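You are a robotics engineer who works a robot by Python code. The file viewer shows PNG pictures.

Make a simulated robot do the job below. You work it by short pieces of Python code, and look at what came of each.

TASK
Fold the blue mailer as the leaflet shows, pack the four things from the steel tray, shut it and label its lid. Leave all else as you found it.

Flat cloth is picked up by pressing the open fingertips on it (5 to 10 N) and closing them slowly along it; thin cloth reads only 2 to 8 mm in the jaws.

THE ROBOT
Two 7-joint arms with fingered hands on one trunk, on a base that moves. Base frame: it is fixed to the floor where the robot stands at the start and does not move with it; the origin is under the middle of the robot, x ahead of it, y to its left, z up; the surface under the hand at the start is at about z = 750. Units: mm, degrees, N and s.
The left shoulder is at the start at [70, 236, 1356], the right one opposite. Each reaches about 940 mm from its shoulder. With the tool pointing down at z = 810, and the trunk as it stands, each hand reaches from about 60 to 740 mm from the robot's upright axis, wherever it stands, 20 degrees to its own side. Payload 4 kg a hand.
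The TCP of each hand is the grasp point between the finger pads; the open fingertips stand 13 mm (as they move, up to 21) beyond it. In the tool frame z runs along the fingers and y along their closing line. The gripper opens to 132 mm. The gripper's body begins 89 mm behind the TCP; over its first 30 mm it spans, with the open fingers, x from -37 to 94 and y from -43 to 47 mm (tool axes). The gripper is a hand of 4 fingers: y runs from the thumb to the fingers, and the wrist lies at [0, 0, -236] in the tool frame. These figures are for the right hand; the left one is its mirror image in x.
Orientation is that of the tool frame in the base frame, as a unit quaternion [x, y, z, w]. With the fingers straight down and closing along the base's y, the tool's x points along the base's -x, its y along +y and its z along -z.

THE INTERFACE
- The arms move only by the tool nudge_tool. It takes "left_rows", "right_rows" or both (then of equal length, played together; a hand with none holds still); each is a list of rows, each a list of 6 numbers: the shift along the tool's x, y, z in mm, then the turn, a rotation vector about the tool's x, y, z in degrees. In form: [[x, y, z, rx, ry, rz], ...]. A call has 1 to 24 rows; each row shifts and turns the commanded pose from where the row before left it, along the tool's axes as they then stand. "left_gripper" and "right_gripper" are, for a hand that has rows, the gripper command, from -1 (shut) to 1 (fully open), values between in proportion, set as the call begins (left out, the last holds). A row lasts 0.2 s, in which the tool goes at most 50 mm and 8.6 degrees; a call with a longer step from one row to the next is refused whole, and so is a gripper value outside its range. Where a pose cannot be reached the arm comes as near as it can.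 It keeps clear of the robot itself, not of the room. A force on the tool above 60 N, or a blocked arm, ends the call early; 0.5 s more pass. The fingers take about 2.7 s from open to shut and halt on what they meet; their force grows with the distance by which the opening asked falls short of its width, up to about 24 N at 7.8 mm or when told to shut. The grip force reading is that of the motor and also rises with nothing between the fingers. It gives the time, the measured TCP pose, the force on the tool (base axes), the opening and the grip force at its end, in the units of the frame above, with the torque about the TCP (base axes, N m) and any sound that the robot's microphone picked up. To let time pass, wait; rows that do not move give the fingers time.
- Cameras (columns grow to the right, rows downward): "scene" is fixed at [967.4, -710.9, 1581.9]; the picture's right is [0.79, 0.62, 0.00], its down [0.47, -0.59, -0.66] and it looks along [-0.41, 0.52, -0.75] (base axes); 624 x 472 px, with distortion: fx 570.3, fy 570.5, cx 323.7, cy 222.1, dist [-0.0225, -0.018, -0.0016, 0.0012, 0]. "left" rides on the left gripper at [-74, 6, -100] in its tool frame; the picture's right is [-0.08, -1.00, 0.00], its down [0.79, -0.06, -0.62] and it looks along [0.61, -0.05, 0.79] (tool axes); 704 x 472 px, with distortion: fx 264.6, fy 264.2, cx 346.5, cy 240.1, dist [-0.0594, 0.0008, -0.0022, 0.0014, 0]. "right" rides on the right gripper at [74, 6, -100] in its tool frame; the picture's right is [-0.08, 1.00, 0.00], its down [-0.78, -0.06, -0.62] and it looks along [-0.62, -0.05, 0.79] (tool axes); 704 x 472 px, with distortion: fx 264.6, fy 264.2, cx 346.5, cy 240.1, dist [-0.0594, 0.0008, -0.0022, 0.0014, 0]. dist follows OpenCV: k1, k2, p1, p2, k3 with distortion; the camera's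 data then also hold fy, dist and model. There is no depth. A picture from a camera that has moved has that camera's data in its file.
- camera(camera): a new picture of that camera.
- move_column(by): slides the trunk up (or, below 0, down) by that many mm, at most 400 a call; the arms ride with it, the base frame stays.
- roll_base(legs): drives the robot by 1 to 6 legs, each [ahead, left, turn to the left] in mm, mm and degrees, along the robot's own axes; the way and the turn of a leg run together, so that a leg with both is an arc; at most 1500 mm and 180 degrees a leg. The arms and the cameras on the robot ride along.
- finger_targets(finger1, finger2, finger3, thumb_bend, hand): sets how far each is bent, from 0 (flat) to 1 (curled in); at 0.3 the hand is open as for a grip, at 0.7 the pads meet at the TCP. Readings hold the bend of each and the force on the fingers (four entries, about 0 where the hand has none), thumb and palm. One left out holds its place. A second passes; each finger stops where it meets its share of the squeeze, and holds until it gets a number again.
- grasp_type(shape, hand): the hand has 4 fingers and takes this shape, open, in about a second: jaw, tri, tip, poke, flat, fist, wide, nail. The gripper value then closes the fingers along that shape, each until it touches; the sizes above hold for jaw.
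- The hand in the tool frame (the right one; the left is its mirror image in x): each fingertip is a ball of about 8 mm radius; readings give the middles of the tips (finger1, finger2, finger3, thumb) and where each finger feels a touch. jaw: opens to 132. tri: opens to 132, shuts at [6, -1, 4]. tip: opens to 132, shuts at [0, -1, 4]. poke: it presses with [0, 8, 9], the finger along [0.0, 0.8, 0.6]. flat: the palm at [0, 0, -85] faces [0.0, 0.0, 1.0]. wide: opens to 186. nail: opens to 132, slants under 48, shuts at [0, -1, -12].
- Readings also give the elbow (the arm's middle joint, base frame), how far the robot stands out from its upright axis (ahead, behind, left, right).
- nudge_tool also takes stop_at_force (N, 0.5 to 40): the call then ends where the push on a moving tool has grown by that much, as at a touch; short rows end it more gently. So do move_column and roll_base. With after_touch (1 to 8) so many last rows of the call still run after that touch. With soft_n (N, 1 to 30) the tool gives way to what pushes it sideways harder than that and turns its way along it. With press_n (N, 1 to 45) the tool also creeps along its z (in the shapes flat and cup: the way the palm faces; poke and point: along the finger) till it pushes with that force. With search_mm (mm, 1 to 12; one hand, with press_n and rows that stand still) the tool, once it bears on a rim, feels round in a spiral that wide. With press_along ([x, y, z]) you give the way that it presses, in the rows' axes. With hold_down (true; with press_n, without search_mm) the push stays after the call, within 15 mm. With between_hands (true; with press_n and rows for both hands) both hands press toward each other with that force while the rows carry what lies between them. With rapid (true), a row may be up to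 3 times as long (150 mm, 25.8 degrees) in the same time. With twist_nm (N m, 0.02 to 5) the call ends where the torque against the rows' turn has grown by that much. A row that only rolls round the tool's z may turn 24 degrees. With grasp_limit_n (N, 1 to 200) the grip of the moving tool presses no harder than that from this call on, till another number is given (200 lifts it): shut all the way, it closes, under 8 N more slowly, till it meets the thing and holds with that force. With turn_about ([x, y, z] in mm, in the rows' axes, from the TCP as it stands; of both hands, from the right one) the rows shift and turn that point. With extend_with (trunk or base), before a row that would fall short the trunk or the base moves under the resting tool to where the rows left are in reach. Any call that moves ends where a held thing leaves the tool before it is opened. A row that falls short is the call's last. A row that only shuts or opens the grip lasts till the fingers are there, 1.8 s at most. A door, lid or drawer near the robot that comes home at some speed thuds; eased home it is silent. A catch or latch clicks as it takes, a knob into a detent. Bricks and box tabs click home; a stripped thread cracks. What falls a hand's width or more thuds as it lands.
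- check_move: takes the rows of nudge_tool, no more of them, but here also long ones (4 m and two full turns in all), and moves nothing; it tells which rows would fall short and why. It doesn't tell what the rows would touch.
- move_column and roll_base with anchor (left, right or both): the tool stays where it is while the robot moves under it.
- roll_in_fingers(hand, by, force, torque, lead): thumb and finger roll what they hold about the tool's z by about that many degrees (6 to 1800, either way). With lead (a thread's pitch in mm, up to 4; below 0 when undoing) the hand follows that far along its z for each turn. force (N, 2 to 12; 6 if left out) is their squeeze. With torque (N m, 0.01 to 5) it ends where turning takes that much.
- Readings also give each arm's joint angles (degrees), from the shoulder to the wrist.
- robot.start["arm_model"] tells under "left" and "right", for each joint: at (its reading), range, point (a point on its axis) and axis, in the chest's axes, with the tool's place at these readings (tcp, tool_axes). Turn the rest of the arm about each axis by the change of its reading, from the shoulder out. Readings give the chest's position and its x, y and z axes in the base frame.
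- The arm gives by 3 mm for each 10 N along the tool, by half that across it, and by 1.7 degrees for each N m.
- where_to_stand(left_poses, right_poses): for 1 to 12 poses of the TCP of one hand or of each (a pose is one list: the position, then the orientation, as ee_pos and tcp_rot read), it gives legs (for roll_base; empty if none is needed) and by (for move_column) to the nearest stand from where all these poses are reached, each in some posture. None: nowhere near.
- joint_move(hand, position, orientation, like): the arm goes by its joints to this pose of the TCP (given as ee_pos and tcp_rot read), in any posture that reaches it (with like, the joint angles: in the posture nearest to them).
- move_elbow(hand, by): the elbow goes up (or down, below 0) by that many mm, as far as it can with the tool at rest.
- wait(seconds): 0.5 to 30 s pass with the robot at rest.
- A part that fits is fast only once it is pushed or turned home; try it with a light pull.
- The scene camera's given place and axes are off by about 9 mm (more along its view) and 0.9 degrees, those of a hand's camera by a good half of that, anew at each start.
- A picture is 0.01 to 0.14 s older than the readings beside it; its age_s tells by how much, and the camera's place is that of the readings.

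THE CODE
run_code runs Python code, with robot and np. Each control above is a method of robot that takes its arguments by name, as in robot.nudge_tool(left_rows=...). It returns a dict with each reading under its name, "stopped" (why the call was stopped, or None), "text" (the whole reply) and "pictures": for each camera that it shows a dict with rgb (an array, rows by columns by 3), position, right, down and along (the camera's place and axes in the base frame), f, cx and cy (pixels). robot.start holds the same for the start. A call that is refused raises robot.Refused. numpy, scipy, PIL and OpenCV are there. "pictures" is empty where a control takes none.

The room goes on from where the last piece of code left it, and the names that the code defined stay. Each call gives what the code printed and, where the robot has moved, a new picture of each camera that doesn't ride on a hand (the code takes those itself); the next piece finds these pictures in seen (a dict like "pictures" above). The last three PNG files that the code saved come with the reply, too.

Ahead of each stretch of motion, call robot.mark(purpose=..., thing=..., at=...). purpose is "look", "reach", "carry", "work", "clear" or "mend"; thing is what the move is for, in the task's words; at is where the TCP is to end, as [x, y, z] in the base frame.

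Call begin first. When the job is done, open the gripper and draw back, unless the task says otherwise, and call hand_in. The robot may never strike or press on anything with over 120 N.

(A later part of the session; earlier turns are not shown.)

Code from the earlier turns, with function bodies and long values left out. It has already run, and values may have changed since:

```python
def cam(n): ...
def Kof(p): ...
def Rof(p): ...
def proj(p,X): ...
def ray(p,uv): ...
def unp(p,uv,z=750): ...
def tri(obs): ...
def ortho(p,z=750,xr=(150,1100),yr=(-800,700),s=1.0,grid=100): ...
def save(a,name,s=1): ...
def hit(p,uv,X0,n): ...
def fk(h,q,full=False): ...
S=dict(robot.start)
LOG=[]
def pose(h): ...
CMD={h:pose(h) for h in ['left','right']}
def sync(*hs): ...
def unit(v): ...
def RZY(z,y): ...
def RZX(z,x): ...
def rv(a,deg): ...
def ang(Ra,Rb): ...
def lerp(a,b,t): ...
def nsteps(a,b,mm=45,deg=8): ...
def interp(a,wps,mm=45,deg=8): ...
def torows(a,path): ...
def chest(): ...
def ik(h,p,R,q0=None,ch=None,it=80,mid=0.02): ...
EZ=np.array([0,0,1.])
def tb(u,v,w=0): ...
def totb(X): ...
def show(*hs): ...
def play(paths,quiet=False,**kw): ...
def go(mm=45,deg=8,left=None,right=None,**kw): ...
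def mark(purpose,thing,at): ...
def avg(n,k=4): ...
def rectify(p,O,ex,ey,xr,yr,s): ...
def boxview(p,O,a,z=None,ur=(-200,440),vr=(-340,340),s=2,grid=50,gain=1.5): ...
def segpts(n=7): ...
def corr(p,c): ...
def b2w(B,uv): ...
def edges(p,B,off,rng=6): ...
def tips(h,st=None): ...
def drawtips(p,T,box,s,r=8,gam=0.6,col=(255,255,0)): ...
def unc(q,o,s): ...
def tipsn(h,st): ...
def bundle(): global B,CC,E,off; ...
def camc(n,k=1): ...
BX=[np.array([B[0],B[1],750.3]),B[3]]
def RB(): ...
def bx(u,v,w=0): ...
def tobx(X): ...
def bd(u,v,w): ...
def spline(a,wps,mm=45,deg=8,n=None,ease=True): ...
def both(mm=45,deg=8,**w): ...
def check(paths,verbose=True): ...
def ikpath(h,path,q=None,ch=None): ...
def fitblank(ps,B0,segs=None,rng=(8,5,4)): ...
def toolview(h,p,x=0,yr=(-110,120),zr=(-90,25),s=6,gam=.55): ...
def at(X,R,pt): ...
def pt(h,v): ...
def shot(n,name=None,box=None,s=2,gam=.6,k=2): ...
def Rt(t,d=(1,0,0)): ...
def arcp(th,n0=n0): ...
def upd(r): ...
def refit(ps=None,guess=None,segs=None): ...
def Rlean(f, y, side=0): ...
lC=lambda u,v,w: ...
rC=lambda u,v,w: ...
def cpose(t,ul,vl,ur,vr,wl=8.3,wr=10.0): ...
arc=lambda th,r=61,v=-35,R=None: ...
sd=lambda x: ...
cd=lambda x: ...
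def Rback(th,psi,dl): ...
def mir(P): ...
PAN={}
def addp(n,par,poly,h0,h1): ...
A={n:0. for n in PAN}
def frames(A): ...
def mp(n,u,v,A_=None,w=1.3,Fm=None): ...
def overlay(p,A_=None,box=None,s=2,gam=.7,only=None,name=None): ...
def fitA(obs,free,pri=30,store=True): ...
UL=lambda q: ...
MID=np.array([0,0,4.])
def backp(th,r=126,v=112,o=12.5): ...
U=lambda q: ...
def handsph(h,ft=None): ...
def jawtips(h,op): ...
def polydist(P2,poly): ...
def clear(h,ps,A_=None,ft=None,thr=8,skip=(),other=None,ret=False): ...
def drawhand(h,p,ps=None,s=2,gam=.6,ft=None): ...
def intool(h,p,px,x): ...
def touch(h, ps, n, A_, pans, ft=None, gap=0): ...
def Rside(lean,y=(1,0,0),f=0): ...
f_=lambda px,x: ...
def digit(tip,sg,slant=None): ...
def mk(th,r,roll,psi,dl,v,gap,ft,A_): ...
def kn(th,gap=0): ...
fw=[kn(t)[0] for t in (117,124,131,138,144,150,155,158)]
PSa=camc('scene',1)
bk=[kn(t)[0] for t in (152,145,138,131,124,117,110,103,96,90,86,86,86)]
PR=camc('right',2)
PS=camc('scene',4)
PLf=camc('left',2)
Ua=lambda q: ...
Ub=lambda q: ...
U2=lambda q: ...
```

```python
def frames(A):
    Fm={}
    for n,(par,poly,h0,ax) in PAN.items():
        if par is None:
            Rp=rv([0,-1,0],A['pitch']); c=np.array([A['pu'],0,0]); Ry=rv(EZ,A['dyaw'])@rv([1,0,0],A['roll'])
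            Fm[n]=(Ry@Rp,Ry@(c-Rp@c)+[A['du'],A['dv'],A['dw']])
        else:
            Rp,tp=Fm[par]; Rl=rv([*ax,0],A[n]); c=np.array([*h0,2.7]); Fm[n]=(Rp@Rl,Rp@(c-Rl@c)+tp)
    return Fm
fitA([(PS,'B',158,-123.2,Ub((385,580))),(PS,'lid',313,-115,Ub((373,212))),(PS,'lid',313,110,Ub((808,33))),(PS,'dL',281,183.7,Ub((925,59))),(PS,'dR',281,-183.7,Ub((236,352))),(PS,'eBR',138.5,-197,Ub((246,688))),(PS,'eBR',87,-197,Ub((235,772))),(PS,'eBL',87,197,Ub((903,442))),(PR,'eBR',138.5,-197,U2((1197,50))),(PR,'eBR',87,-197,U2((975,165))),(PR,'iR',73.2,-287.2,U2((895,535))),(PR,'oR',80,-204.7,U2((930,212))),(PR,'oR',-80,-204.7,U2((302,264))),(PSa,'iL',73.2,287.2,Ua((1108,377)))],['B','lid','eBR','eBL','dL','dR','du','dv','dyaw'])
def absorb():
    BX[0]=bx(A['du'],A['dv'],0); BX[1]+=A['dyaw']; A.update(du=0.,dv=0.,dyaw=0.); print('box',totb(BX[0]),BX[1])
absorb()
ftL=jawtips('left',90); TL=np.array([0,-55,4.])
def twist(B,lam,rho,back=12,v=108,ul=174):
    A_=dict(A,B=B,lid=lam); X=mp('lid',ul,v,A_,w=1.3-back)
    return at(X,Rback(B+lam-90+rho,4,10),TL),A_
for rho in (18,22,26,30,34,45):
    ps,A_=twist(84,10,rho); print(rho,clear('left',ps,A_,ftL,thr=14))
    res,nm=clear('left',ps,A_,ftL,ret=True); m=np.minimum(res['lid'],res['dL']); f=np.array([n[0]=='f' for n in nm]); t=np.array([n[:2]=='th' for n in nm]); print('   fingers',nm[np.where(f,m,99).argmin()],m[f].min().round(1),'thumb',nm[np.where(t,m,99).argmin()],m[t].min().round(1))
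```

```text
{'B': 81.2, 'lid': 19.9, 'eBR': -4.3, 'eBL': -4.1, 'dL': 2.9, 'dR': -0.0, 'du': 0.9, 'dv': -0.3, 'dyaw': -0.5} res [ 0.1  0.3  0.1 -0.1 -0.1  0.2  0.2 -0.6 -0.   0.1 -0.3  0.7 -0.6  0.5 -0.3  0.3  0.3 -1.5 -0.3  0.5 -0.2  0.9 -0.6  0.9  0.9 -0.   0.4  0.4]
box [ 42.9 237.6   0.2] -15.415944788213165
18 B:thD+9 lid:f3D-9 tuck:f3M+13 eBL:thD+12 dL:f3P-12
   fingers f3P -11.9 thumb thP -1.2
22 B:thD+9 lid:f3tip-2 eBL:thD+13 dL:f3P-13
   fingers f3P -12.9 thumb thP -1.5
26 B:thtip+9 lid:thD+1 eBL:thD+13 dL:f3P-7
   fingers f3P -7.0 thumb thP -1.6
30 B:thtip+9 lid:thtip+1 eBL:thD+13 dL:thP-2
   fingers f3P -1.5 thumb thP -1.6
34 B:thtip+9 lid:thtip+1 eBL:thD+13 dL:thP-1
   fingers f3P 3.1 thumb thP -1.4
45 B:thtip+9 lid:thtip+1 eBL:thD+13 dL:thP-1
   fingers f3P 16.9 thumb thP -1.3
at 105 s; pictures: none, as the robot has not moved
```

```python
def twist(B,lam,rho,op,psi,dl,ul,back=11.5,v=106):
    A_=dict(A,B=B,lid=lam); Fm=frames(A_); Rl_=RB()@Fm['lid'][0]   # lid axes: radial, v, inward normal
    z=Rl_@np.array([-np.tan(np.radians(dl)),-1,-np.tan(np.radians(psi))]); y=Rl_@np.array([cd(rho),0,sd(rho)])
    return at(mp('lid',ul,v,Fm=Fm,w=1.3-back),RZY(z,y),[0,-op/2-10,4]),A_
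out=[]
for op in (30,50,70,90):
  ft=jawtips('left',op)
  for psi in (0,8,16):
    for dl in (0,12):
      for ul in (176,190):
        for rho in np.arange(10,80,1.5):
            ps,A_=twist(84,10,rho,op,psi,dl,ul); res,nm=clear('left',ps,A_,ft,ret=True)
            m=np.min([res[k] for k in ('lid','dL','eBL','B','tuck')],0); ft_=np.array([n[0]=='f' and n[2:] in('tip','D') for n in nm])
            if m[ft_].min()>-0.5:
                oth=~ft_&np.array([n not in('thtip','thD') for n in nm]); i=np.where(oth,m,99).argmin()
                lever=(RB()@frames(A_)['lid'][0])[:,0]@(ps[1]@(np.array(ft[2])-ft[3]))
                out.append((round(m[i],1),nm[i],op,psi,dl,ul,float(rho),round(lever))); break
for o in sorted(out,reverse=True)[:14]: print(o)
```

```text
(np.float64(9.9), 'thM', 30, 8, 0, 190, 49.0, 49)
(np.float64(5.1), 'thP', 30, 16, 12, 176, 50.5, 47)
(np.float64(5.0), 'thP', 30, 8, 0, 176, 49.0, 49)
(np.float64(4.6), 'palm', 30, 8, 12, 176, 49.0, 47)
(np.float64(4.5), 'thP', 30, 16, 0, 190, 50.5, 49)
(np.float64(4.4), 'thP', 50, 8, 0, 190, 35.5, 69)
(np.float64(3.0), 'palm', 30, 8, 12, 190, 49.0, 47)
(np.float64(2.2), 'thP', 50, 8, 0, 176, 35.5, 69)
(np.float64(1.1), 'palm', 50, 8, 12, 176, 37.0, 66)
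(np.float64(0.8), 'thP', 30, 16, 0, 176, 50.5, 49)
(np.float64(0.8), 'thM', 70, 8, 0, 176, 28.0, 89)
(np.float64(0.6), 'thP', 50, 16, 12, 176, 38.5, 66)
(np.float64(-0.4), 'thP', 50, 16, 0, 190, 37.0, 69)
(np.float64(-0.4), 'f3P', 30, 0, 0, 190, 47.5, 49)
at 105 s; pictures: none, as the robot has not moved
```

```python
ftL=jawtips('left',40); sync(); a=CMD['left']; b=CMD['right']
ent,_=twist(81,20,62,40,6,9,186,back=21)
pre=(ent[0]+bd(0,105,8),ent[1])
out1=(a[0]+bd(10,135,5),a[1])
pl1=spline(a,[out1,(pre[0]+bd(15,12,0),pre[1])],mm=35)+[pre]
pl2=interp(pre,[ent],mm=27)
RH=Rlean(5,(0,1,0)); hov=at(bx(12,-135,24),RH,MID)
pr=[(b[0]+[0,0,12],b[1])]; pr+=spline(pr[0],[at(bx(-5,-215,45),lerp(b,hov,.55)[1],MID),hov])
ftR=[[23,101,-11],[0,74,5],[-23,101,-11],[0,-76,4]]
for ps in pl1: print('L',clear('left',ps,A,thr=10),'/',clear('left',ps,A,ftL,thr=10))
for ps in pl2: print('L2',clear('left',ps,A,ftL,thr=10))
for ps in pr: print('R',clear('right',ps,A,ftR,thr=10))
check({'left':pl1+pl2,'right':pr})
tw=[twist(82,20,r_,40,7,6,186,back=bk)[0] for r_,bk in ((55,17),(48,13.5),(41,11.5))]+[twist(83,l,38,40,8,4,186)[0] for l in range(14,-45,-6)]
check({'left':pl1+pl2+tw})
for l in (10,-10,-30,-45): ps,A_=twist(83,l,41,40,8,4,186); print(l,clear('left',ps,A_,ftL,thr=10,other=('right',hov,ftR)))
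```

```text
L  / 
L  / 
L  / 
L  / 
L  / 
L  / 
L dL:f3tip+9 / 
L  / 
L  / 
L2 dL:f3tip+6
L2 dL:f3tip+7
L2 dL:f3tip+9
L2 lid:f3tip+10 dL:palm+5
R 
R 
R eBR:f1tip+6
R eBR:f1tip-1
R eBR:f3tip+6
R eBR:f3tip-7
R eBR:f3tip+0
R eBR:f3tip+9
R 
R 
R 
R 
R 
13 rows: every row is in reach
left fingertips at the last pose, as now bent (base frame): [[425.0, 302.0, 864.0], [430.0, 299.0, 887.0], [437.0, 295.0, 908.0], [490.0, 295.0, 870.0]]
right fingertips at the last pose, as now bent (base frame): [[357.0, 190.0, 780.0], [365.0, 130.0, 764.0], [400.0, 176.0, 783.0], [339.0, 37.0, 767.0]]
26 rows: every row is in reach
left fingertips at the last pose, as now bent (base frame): [[506.0, 278.0, 926.0], [529.0, 274.0, 924.0], [551.0, 269.0, 919.0], [522.0, 287.0, 862.0]]
10 lid:f3tip-0 dL:thD+2
-10 lid:f3tip-0 dL:thD+2
-30 lid:f3tip-0 eBL:thM+9 dL:thD+2
-45 lid:f3tip-0 eBL:thM+7 dL:thD+2
at 105 s; pictures: scene
```

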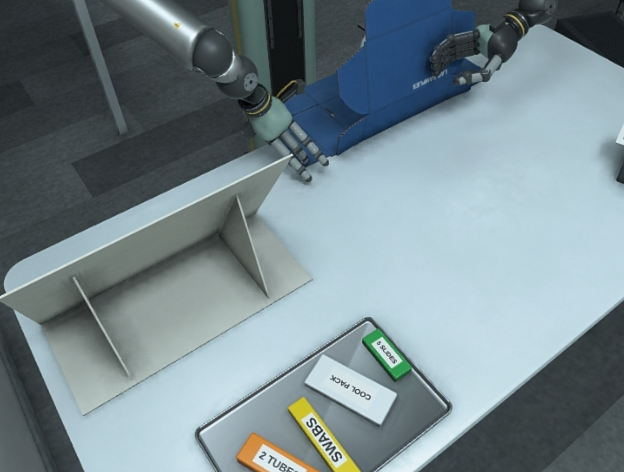

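```python
mark('reach','lid of the mailer',ent[0])
b1=(b[0]+bd(-6,-3,22),b[1])
r=play({'right':[b1]},quiet=True)
r=upd(robot.grasp_type(shape='jaw',hand='right'))
pr=spline(b1,[at(bx(-32,-235,42),lerp(b,hov,.45)[1],MID),at(bx(-12,-165,38),lerp(b,hov,.9)[1],MID),hov])
for ps in pr: print('R',clear('right',ps,A,thr=12),end=';')
pl1=spline(a,[out1,(pre[0]+bd(15,12,0),pre[1]),pre],n=len(pr))
r=play({'left':pl1,'right':pr},left_gripper=-0.39,quiet=True); show(); print(S['left_fingertips'])
PLf=camc('left',2); overlay(PLf,s=1.5,name='l.png');
```

```text
R ;R ;R ;R ;R ;R ;R ;R ;R ;R ;R ;R base:f1tip+11 oR:thtip+11 sR:thtip+11 iR:thtip+12;left tb [124.3 447.4 128.4] dcmd [-1.2  1.1 -1. ] 0.2 F [ 0.2 -0.1 -0.3] w 40.8 ff [0.0, 0.1, 0.1, 0.0, 0.0, 0.0] q [ 20.  56. -57.  75. -39.  59. -64.]
right tb [51.2 99.8 19.8] dcmd [-1.1 -2.5 -8.4] 0.7 F [ 0.1 -0.3 -0.2] w 131.5 ff [0.1, 0.1, 0.0, 0.0, 0.1, 0.0] q [ 40.  36. -82. 107. -75. -49.  63.]
stopped None t 109.7
[[-22.9, 28.0, 5.1], [-0.3, 27.8, 4.6], [23.3, 27.9, 5.2], [0.2, -29.3, 3.8]]
at 110 s; pictures: scene, l.png
```

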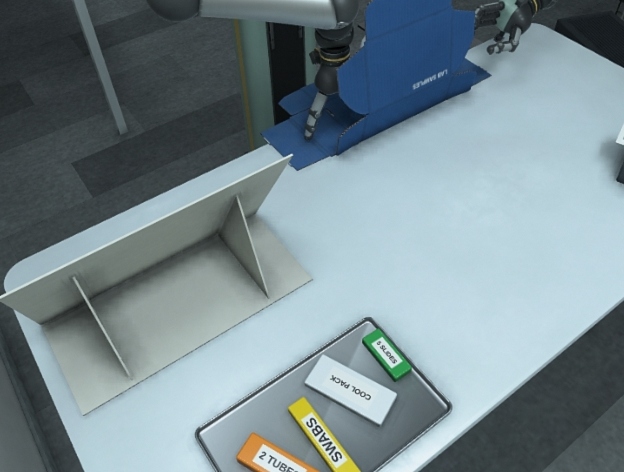

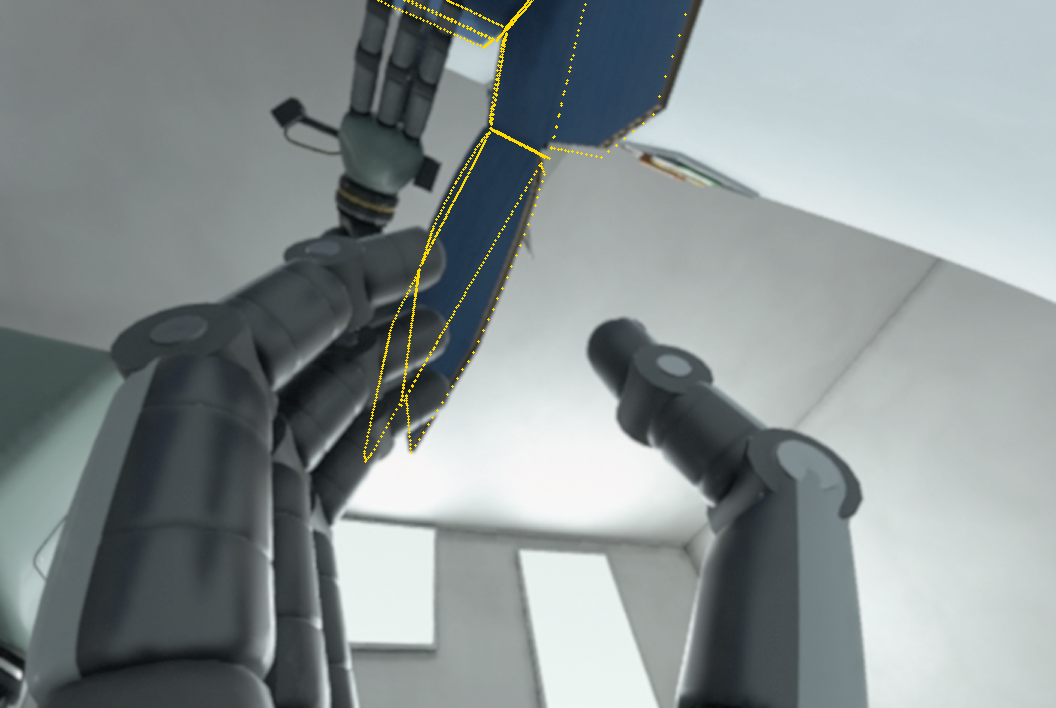

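```python
def holddown(h,n=20,d=14):
    sync(h); a=CMD[h]
    r=go(**{h:[(a[0]-[0,0,d],a[1])]},mm=4,stop_at_force=5,quiet=True)
    dn=[float(x) for x in CMD[h][1].T@[0,0,-1]]
    r=play({h:[CMD[h]]*3},press_n=n,press_along=dn,hold_down=True,quiet=True); sync(h); show(h)
mark('work','lid of the mailer',tw[-1][0])
holddown('right',22,10); print(tobx(tips('right')))
r=play({'left':pl2},quiet=True); show('left')
tw1=[twist(82,20,r_,40,7,6,186,back=bk)[0] for r_,bk in ((55,17),(48,13.5),(41,11.5))]+[twist(83,l,38,40,8,4,186)[0] for l in range(14,-27,-6)]
r=play({'left':interp(CMD['left'],tw1,deg=8.4)+[tw1[-1]]},quiet=True); show(); print(S.get('left_touch'),S['left_fingertips'])
A.update(B=83,lid=-15)
PLf=camc('left',2); PS=camc('scene',2); overlay(PLf,s=1.5,name='l.png'); overlay(PS,box=(250,0,580,240),s=4,name='s.png');
```

```text
right tb [ 52.3 103.1  14.9] dcmd [0. 0. 0.] 0.0 F [-0.6 -5.5 21.3] w 131.6 ff [14.4, 0.3, 0.0, 0.0, 6.3, 0.0] q [ 39.  36. -82. 106. -72. -48.  59.]
stopped None t 111.8
[[ -11.3  -60.5    9.1]
 [  11.3  -60.6   11.2]
 [  34.9  -59.6   13.3]
 [  12.1 -211.3   10.4]]
left tb [123.9 340.7 122.9] dcmd [ 0.2 -0.5  1.5] 0.3 F [-0.3  0.7 -1.1] w 40.8 ff [0.1, 0.0, 0.1, 0.1, 0.0, 0.1] q [ 16.  49. -54.  82. -35.  46. -59.]
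stopped None t 113.1
left tb [155.4 342.1 130.9] dcmd [2.  0.6 1.5] 0.4 F [2.6 1.5 0. ] w 41.2 ff [0.0, 0.0, 3.8, 0.1, 6.5, 0.1] q [ 19.  42. -44.  73. -54.  44.  -5.]
right tb [ 52.4 102.6  14.7] dcmd [ 0.1 -0.5 -0.2] 0.2 F [-0.2 -4.3 20.7] w 130.5 ff [13.8, 0.2, 0.0, 0.0, 6.2, 0.0] q [ 39.  36. -82. 106. -72. -48.  59.]
stopped None t 116.0
[None, None, [27.8, 25.8, 7.3], [-6.5, -27.5, 0.6]] [[-22.9, 28.0, 5.1], [-0.3, 27.8, 4.6], [22.3, 28.9, 6.0], [0.1, -30.4, 3.7]]
at 116 s; pictures: scene, l.png, s.png
```

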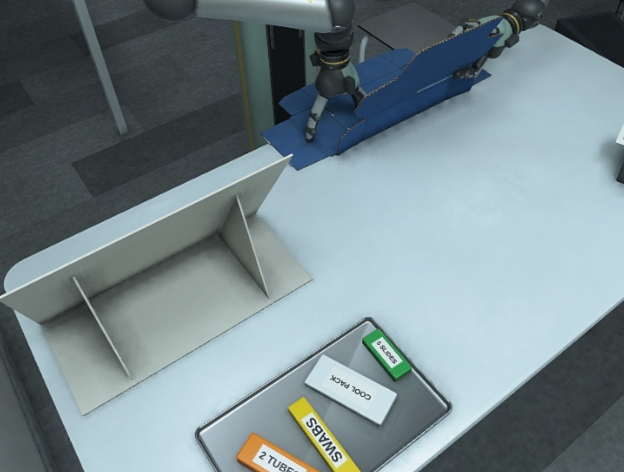

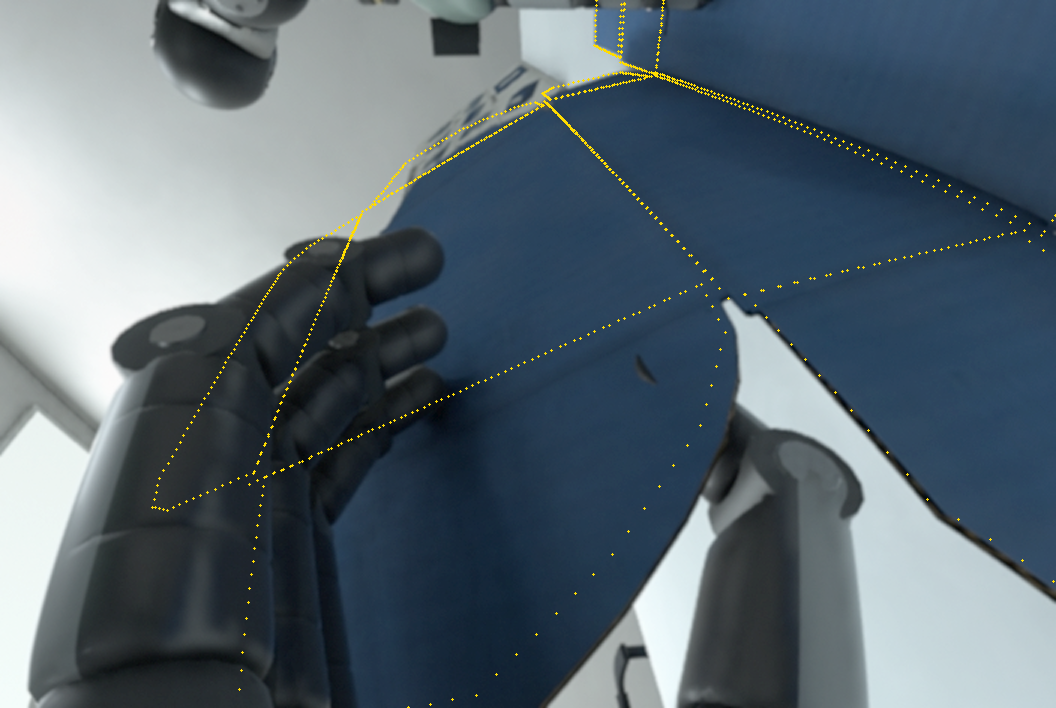

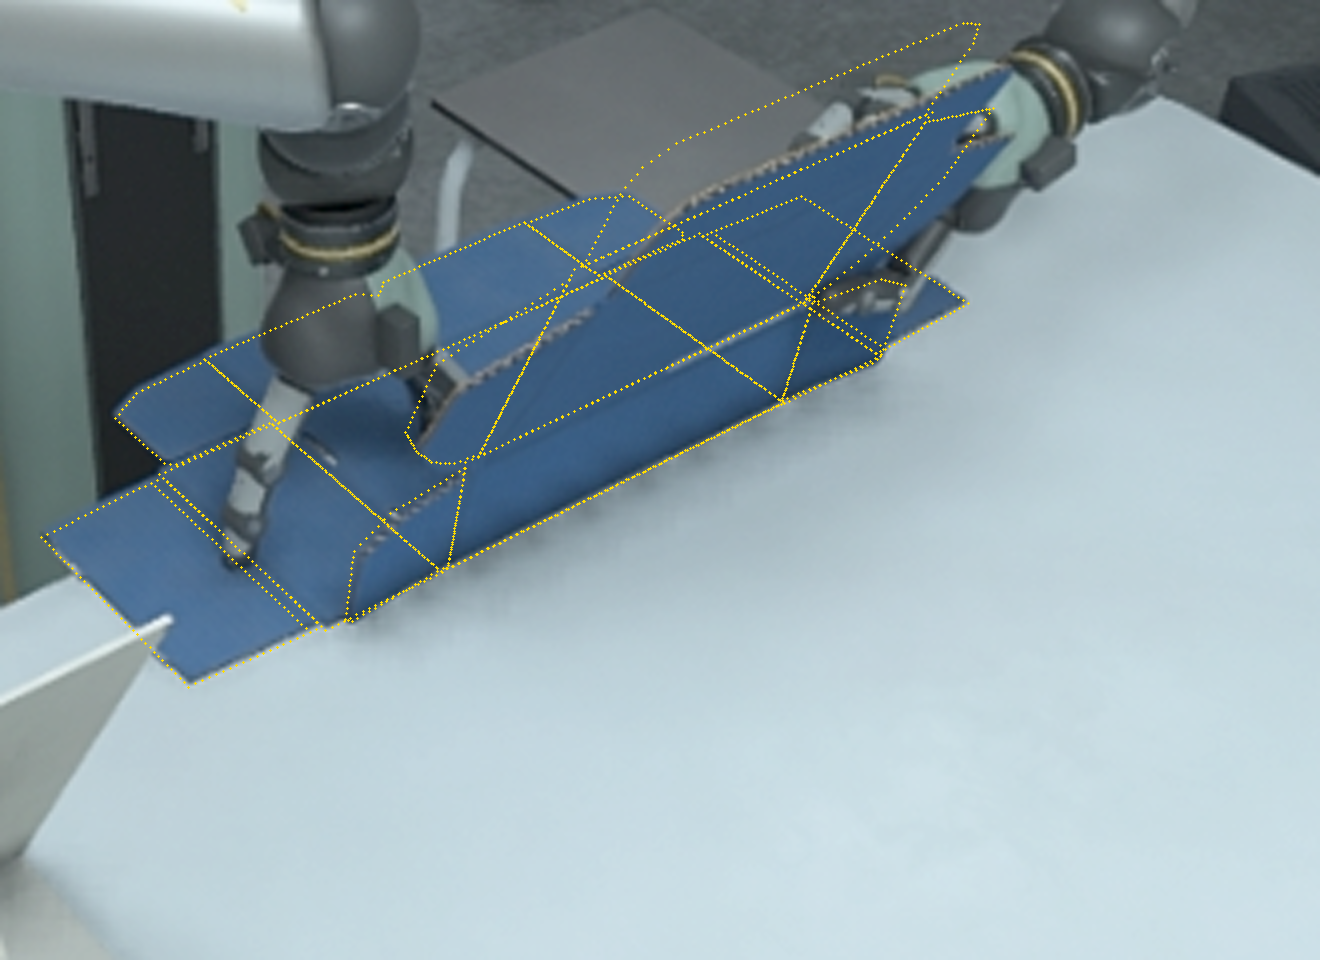

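```python
rel=[twist(82,l,rh,40,8,5,186,back=bk)[0] for l,rh,bk in ((-19,40,11.5),(-12,41,11.5),(-6,43,12),(-2,47,14),(0,53,17),(0,60,20),(0,60,20))]
r=play({'left':interp(CMD['left'],rel,deg=8.4)},quiet=True); show('left'); print(S.get('left_touch'))
A.update(B=79,lid=0)
PLf=camc('left',2); PS=camc('scene',3); overlay(PLf,s=1.5,name='l.png'); overlay(PS,box=(250,0,580,240),s=4,name='s.png');
```

```text
left tb [135.  340.7 123.1] dcmd [-0.9 -0.4 -1.4] 0.4 F [0.1 1.1 0.2] w 41.3 ff [0.0, 0.0, 0.0, 0.0, 0.1, 0.1] q [ 17.  46. -51.  78. -40.  48. -41.]
stopped None t 117.6
None
at 118 s; pictures: scene, l.png, s.png
```

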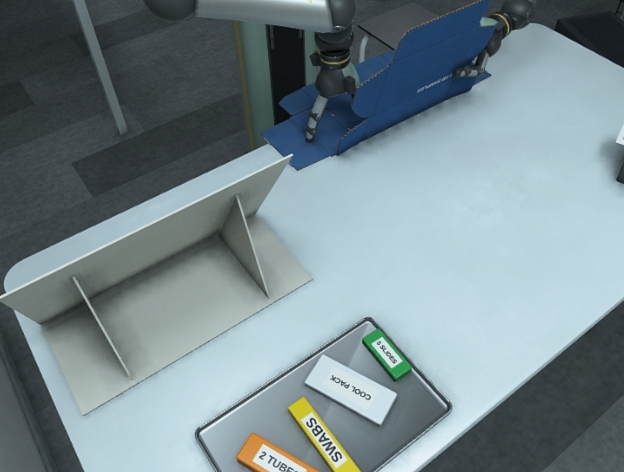

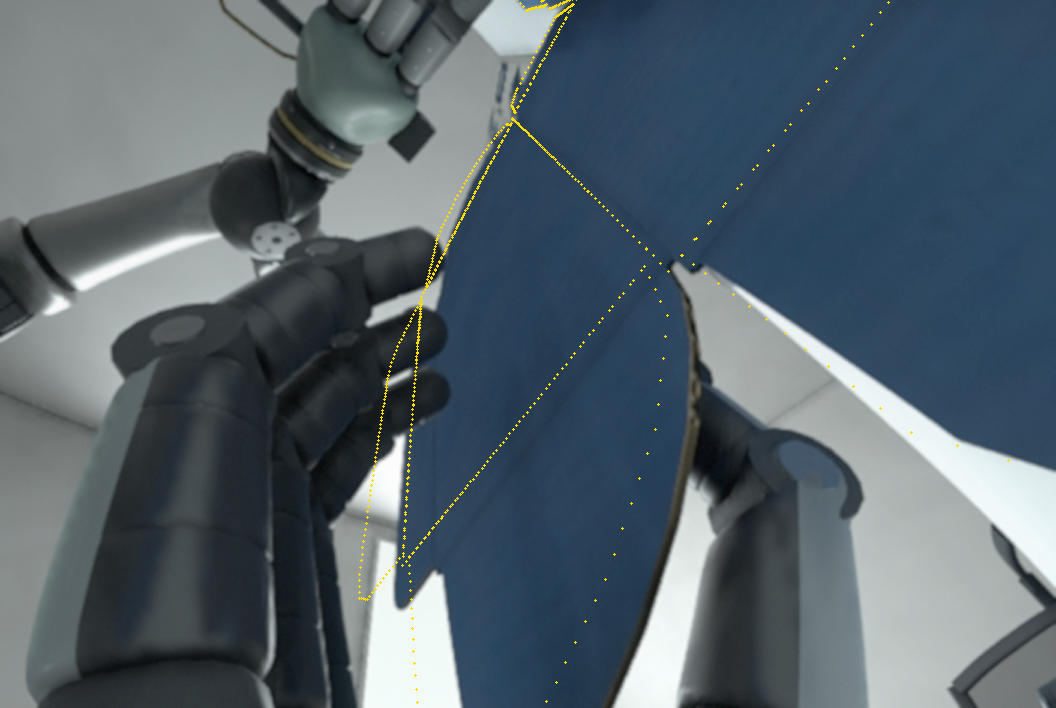

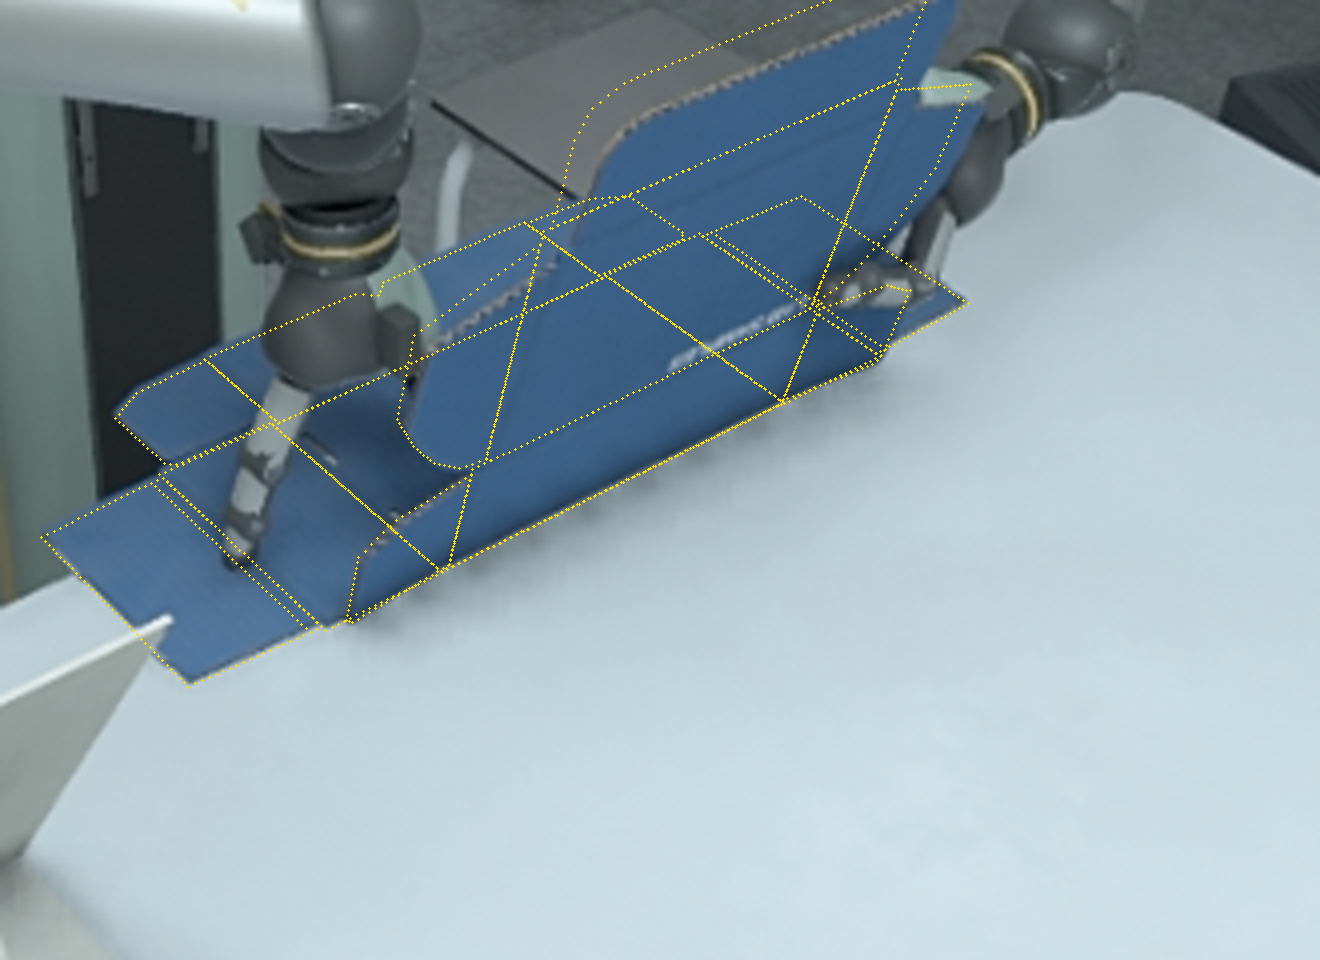

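```python
A.update(B=76,lid=-3,dL=0)
TL=np.array([0,-30,4.])
def fw(th,r=58,v=40,gap=0):
    f=float(np.interp(th,[0,60,135],[38,34,18])); R=Rlean(f,(1,0,0),-22); A_=dict(A,F=th)
    ps=at(mp('F',-79-r,v,A_,w=-10),R,TL)
    res=None
    n=np.array([-sd(th),0,-cd(th)])
    # contact of the thumb only
    for _ in range(8):
        res,nm=clear('left',ps,A_,ftL,ret=True); t=np.array([x[:2]=='th' for x in nm]); d=res['F'][t].min()-gap
        ps=(ps[0]-bd(*n)*d*(1 if abs(d)>.05 else 0),ps[1])
    return ps,A_
for th in (0,10,25,45,70,90,110,125,135):
    ps,A_=fw(th); print(th,clear('left',ps,A_,ftL,thr=18,other=('right',pose('right'))))
a=CMD['left']; f0=fw(0,gap=4)[0]; fpre=(f0[0]+bd(-36,0,-2),f0[1])
o1=(a[0]+bd(0,112,8),a[1])
pl=interp(a,[o1],mm=38); pl+=spline(o1,[(bx(-90,200,110),lerp(o1,fpre,.5)[1]),(fpre[0]+bd(-8,15,45),fpre[1]),fpre])
for ps in pl+interp(fpre,[f0],mm=12): print(clear('left',ps,A,ftL,thr=10),end=';')
arcF=[fw(t)[0] for t in (4,10,18,27,37,47,57,67,77,87,97,106,114,121,127,131)]
check({'left':pl}); check({'left':pl+[f0]+arcF})
```

```text
0 base:f3tip+2 F:f3tip-5
10 base:f3tip+12 F:thD-0
25 F:thtip-0
45 F:thtip+0
70 F:thtip+0
90 F:thtip+0
110 F:thtip+0
125 F:thtip+0
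135 F:thtip+0
dL:thtip-5;dL:thtip+3;;;;;;;;;;;;;;;;;;F:f3D-6;F:f3tip-6;F:f3tip-6;F:f3tip-7;base:f3tip+2 F:f3tip-7;20 rows: every row is in reach
left fingertips at the last pose, as now bent (base frame): [[264.0, 281.0, 766.0], [269.0, 301.0, 757.0], [275.0, 322.0, 749.0], [220.0, 302.0, 728.0]]
37 rows: every row is in reach
left fingertips at the last pose, as now bent (base frame): [[388.0, 240.0, 829.0], [394.0, 261.0, 821.0], [399.0, 282.0, 812.0], [339.0, 270.0, 807.0]]
at 118 s; pictures: scene
```

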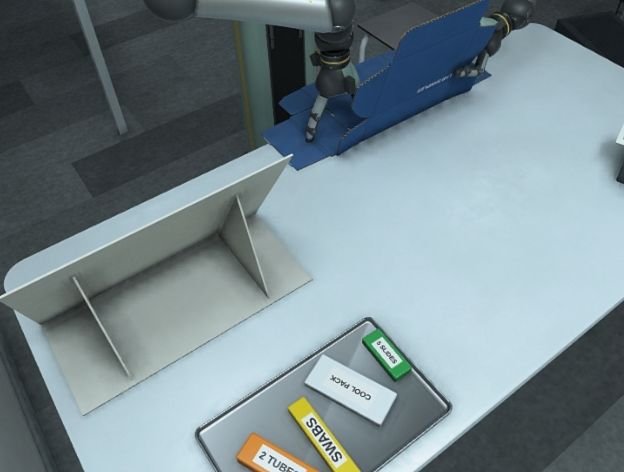

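```python
ftL=jawtips('left',66); TL=np.array([0,-43,4.])
for th in (0,10,45,90,135):
    ps,A_=fw(th); print(th,clear('left',ps,A_,ftL,thr=18,other=('right',pose('right'))))
f0=fw(0,gap=5)[0]; fpre=(f0[0]+bd(-36,0,-2),f0[1])
o1=(a[0]+bd(6,112,8),a[1])
pl=interp(a,[o1],mm=38); pl+=spline(o1,[(bx(-90,200,110),lerp(o1,fpre,.5)[1]),(fpre[0]+bd(-8,15,45),fpre[1]),fpre])
for ps in pl+interp(fpre,[f0],mm=12): print(clear('left',ps,A,ftL,thr=10),end=';')
arcF=[fw(t)[0] for t in (4,10,18,27,37,47,57,67,77,87,97,106,114,121,127,131)]
t=check({'left':pl+[f0]+arcF})
if 'every row is in reach' in t:
    mark('reach','front wall of the mailer',f0[0])
    r=play({'left':pl},left_gripper=0.0,quiet=True); show()
    PLf=camc('left',2); PS=camc('scene',3); overlay(PLf,s=1.5,name='l.png'); overlay(PS,box=(250,0,580,240),s=4,name='s.png');
```

```text
0 base:f3tip+2 F:thM-0
10 F:thD-0
45 F:thtip+0
90 F:thtip+0
135 F:thtip+0
dL:thtip+9;;;;;;;;;;;;;;;;;;;F:f3tip-6;base:f3tip+8 F:f3tip-6;base:f3tip-1 F:f3tip-5;base:f3tip-5 F:f3tip-5;base:f3tip-4 F:f3tip+3;37 rows: every row is in reach
left fingertips at the last pose, as now bent (base frame): [[400.0, 239.0, 833.0], [406.0, 259.0, 825.0], [411.0, 280.0, 816.0], [351.0, 268.0, 811.0]]
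left tb [-97.4 288.9  -1.4] dcmd [-0.7 -1.6  4.6] 0.6 F [-1.4 -1.4  4.2] w 66.1 ff [0.0, 0.0, 3.9, 0.1, 0.1, 0.0] q [-56.   6. -21. 112.   3. -17.  15.]
right tb [ 52.4 103.2  15.2] dcmd [0.1 0.1 0.3] 0.2 F [-0.3 -3.1 22.1] w 131.5 ff [14.1, 0.0, 0.0, 0.0, 7.9, 0.0] q [ 39.  36. -81. 106. -72. -48.  59.]
stopped None t 122.1
at 122 s; pictures: scene, l.png, s.png
```

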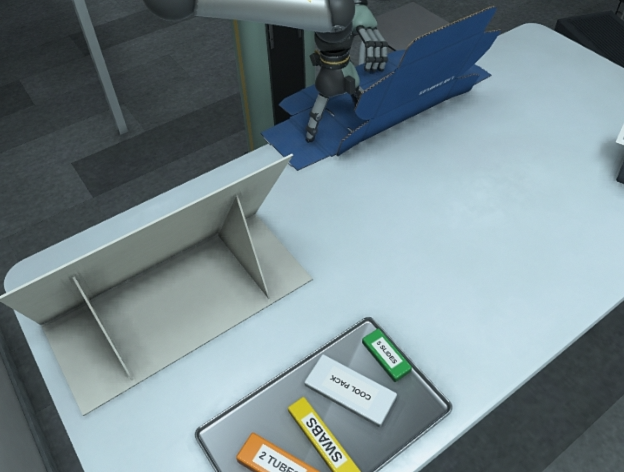

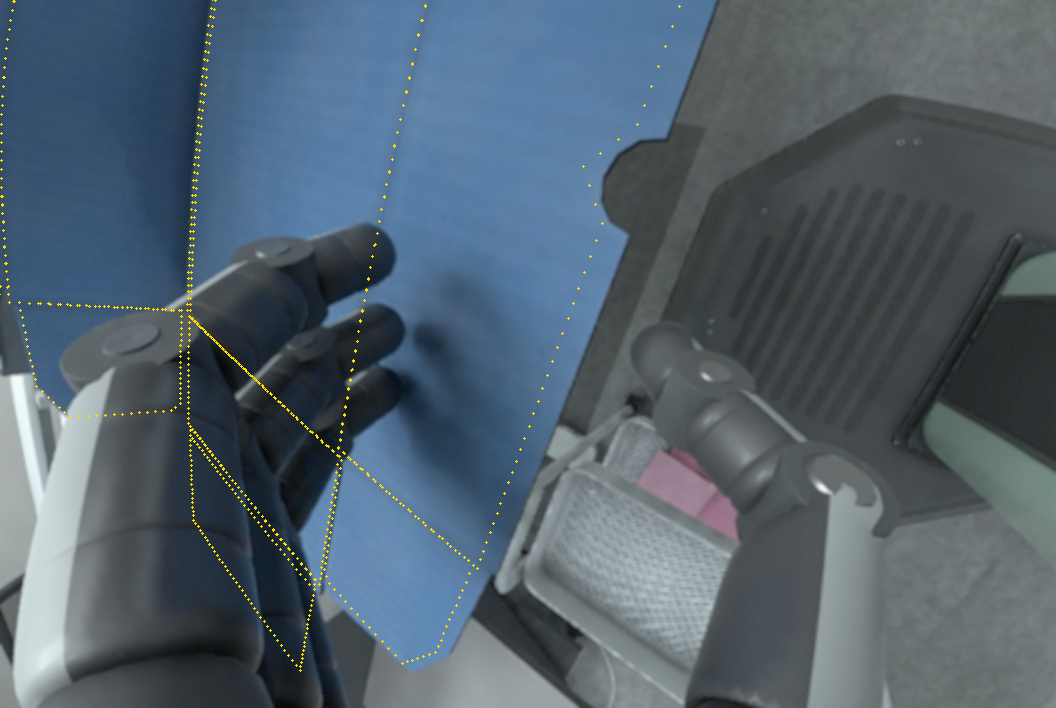

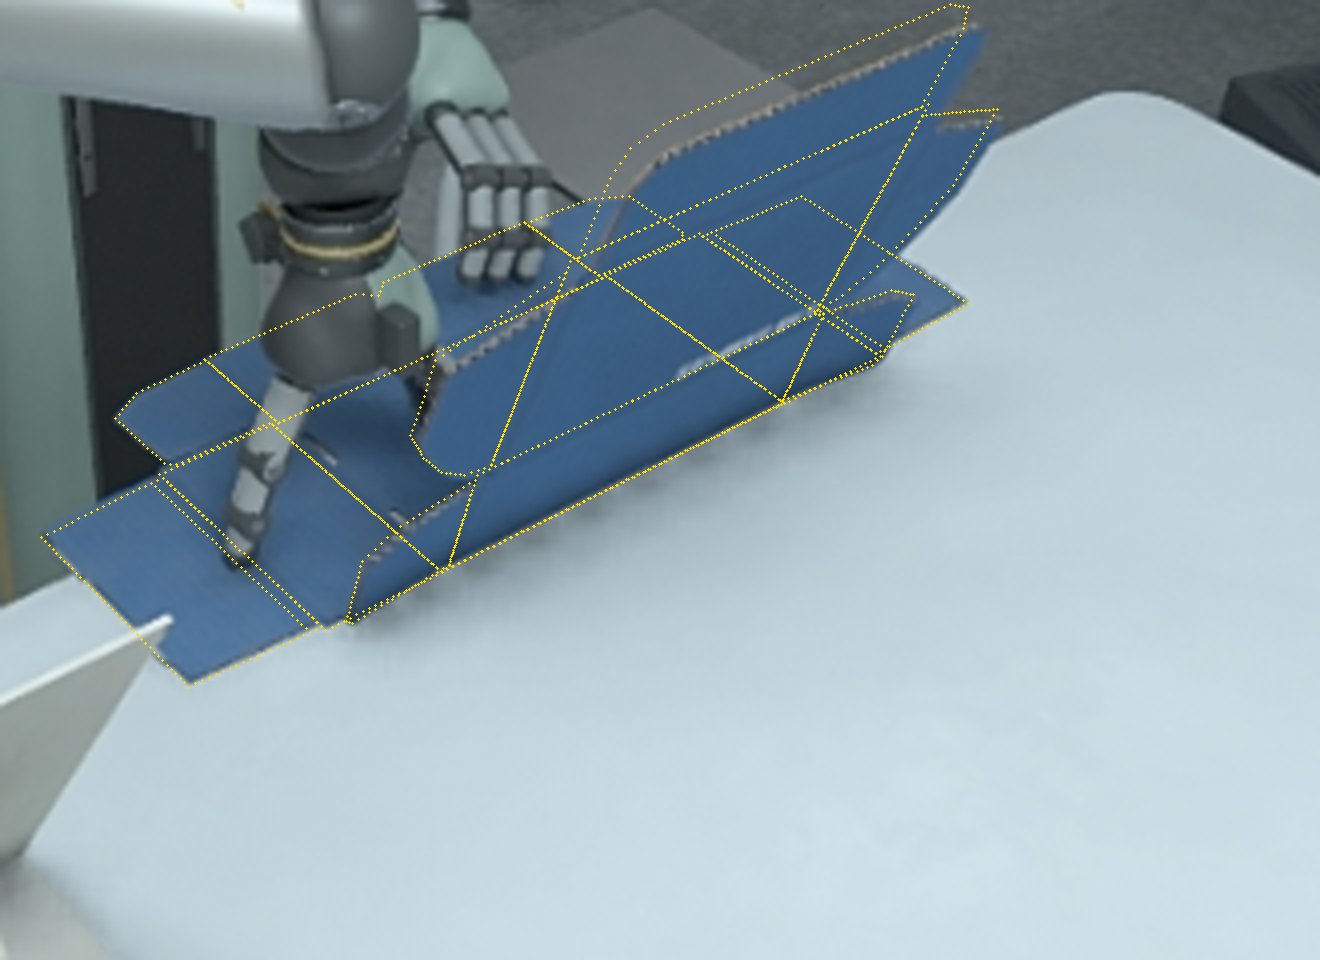

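```python
A.update(B=73,lid=-3)
def fw(th,r=61,v=40,gap=0):
    f=float(np.interp(th,[0,20,70,135],[50,44,32,18])); R=Rlean(f,(1,0,0),float(np.interp(th,[0,60],[-14,-22]))); A_=dict(A,F=th)
    ps=at(mp('F',-79-r,v,A_,w=-10),R,TL); n=np.array([-sd(th),0,-cd(th)])
    for _ in range(8):
        res,nm=clear('left',ps,A_,ftL,ret=True); t=np.array([x[:2]=='th' for x in nm]); d=res['F'][t].min()-gap
        ps=(ps[0]-bd(*n)*d*(1 if abs(d)>.05 else 0),ps[1])
    return ps,A_
f0=fw(0,gap=5)[0]; fpre=(f0[0]+bd(-30,0,0),f0[1]); a=CMD['left']
pl=interp(a,[fpre],deg=6)+interp(fpre,[f0],mm=15)
print([clear('left',ps,A,ftL,thr=12) for ps in pl])
ths=(4,10,18,27,37,47,57,67,77,87,97,106,114,121,126,129)
arcF=[fw(t)[0] for t in ths]
for th in ths[::3]: ps,A_=fw(th); print(th,clear('left',ps,A_,ftL,thr=18,other=('right',pose('right'))))
check({'left':pl+arcF})
```

```text
['F:f3tip+4', '', '', 'F:thD+10', 'F:thD+5']
4 F:thD-0
27 F:thtip-0
57 F:thtip-0
87 F:thtip+0
114 F:thtip+0
129 F:thtip+0
21 rows: left hand would fall short: row 2, 3 (row 2: the arm would meet the robot's body; short by 5.0 mm and 4.0 degrees; another posture of the arm reaches the last pose; with extend_with the robot looks for a place from which the rows are in reach)
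left fingertips at the last pose, as now bent (base frame): [[412.0, 237.0, 841.0], [418.0, 258.0, 832.0], [426.0, 278.0, 824.0], [338.0, 271.0, 810.0]]
at 122 s; pictures: scene
```

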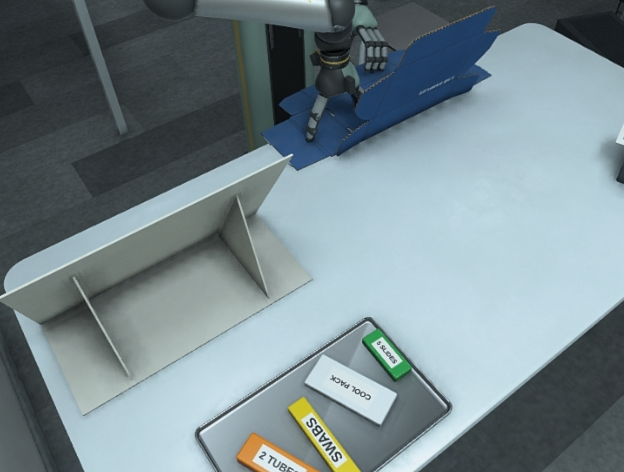

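```python
def minclear(h,path,A_=None,ft=None,skip=()):
    return min(min(d.min() for d in clear(h,ps,A_,ft,skip=skip,ret=True)[0].values()) for ps in path)
ok=False
for f0_,s0,v0 in ((47,-20,55),(46,-24,55),(45,-22,65),(44,-22,65)):
    def fw(th,r=61,v=v0,gap=0,f0_=f0_,s0=s0):
        f=float(np.interp(th,[0,20,70,135],[f0_,42,32,18])); R=Rlean(f,(1,0,0),float(np.interp(th,[0,60],[s0,-22]))); A_=dict(A,F=th)
        ps=at(mp('F',-79-r,v,A_,w=-10),R,TL); n=np.array([-sd(th),0,-cd(th)])
        for _ in range(8):
            res,nm=clear('left',ps,A_,ftL,ret=True); t=np.array([x[:2]=='th' for x in nm]); d=res['F'][t].min()-gap
            ps=(ps[0]-bd(*n)*d*(1 if abs(d)>.05 else 0),ps[1])
        return ps,A_
    f0=fw(0,gap=4)[0]; fpre=(f0[0]+bd(-26,0,0),f0[1])
    pl=interp(a,[fpre],deg=5)+interp(fpre,[f0],mm=13); arcF=[fw(t)[0] for t in ths]
    print([clear('left',ps,A,ftL,thr=8) for ps in pl]); t=check({'left':pl+arcF})
    if 'every row is in reach' in t and minclear('left',pl[1:],A,ftL)>1: ok=True; break
if ok:
    mark('work','front wall of the mailer',arcF[-1][0])
    r=play({'left':pl+arcF[:11]},quiet=True); show(); print(S.get('left_touch'))
    A.update(F=97); PLf=camc('left',2); PR=camc('right',2); overlay(PLf,s=1.5,name='l.png'); PS=camc('scene',3); overlay(PS,box=(250,0,580,240),s=4,name='s.png');
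```

```text
['F:f3tip+5', '', '', 'F:thD+4']
20 rows: every row is in reach
left fingertips at the last pose, as now bent (base frame): [[416.0, 252.0, 841.0], [422.0, 272.0, 832.0], [429.0, 293.0, 824.0], [342.0, 285.0, 810.0]]
left tb [ -4.  304.3  86.6] dcmd [-1.3  2.9  1.7] 0.3 F [-2.4 -1.4 -1.4] w 65.6 ff [0.0, 0.1, 0.0, 0.1, 3.7, 0.0] q [-42.   8. -14. 130. -18. -57.  36.]
right tb [ 53.3 104.2  15.8] dcmd [1.  1.1 0.9] 1.0 F [ 0.  -0.8 21.3] w 131.4 ff [13.5, 0.0, 0.0, 0.0, 8.0, 0.1] q [ 39.  36. -81. 106. -72. -48.  60.]
stopped None t 125.4
[None, None, None, [-0.6, -35.8, 6.0]]
at 125 s; pictures: scene, l.png, s.png
```

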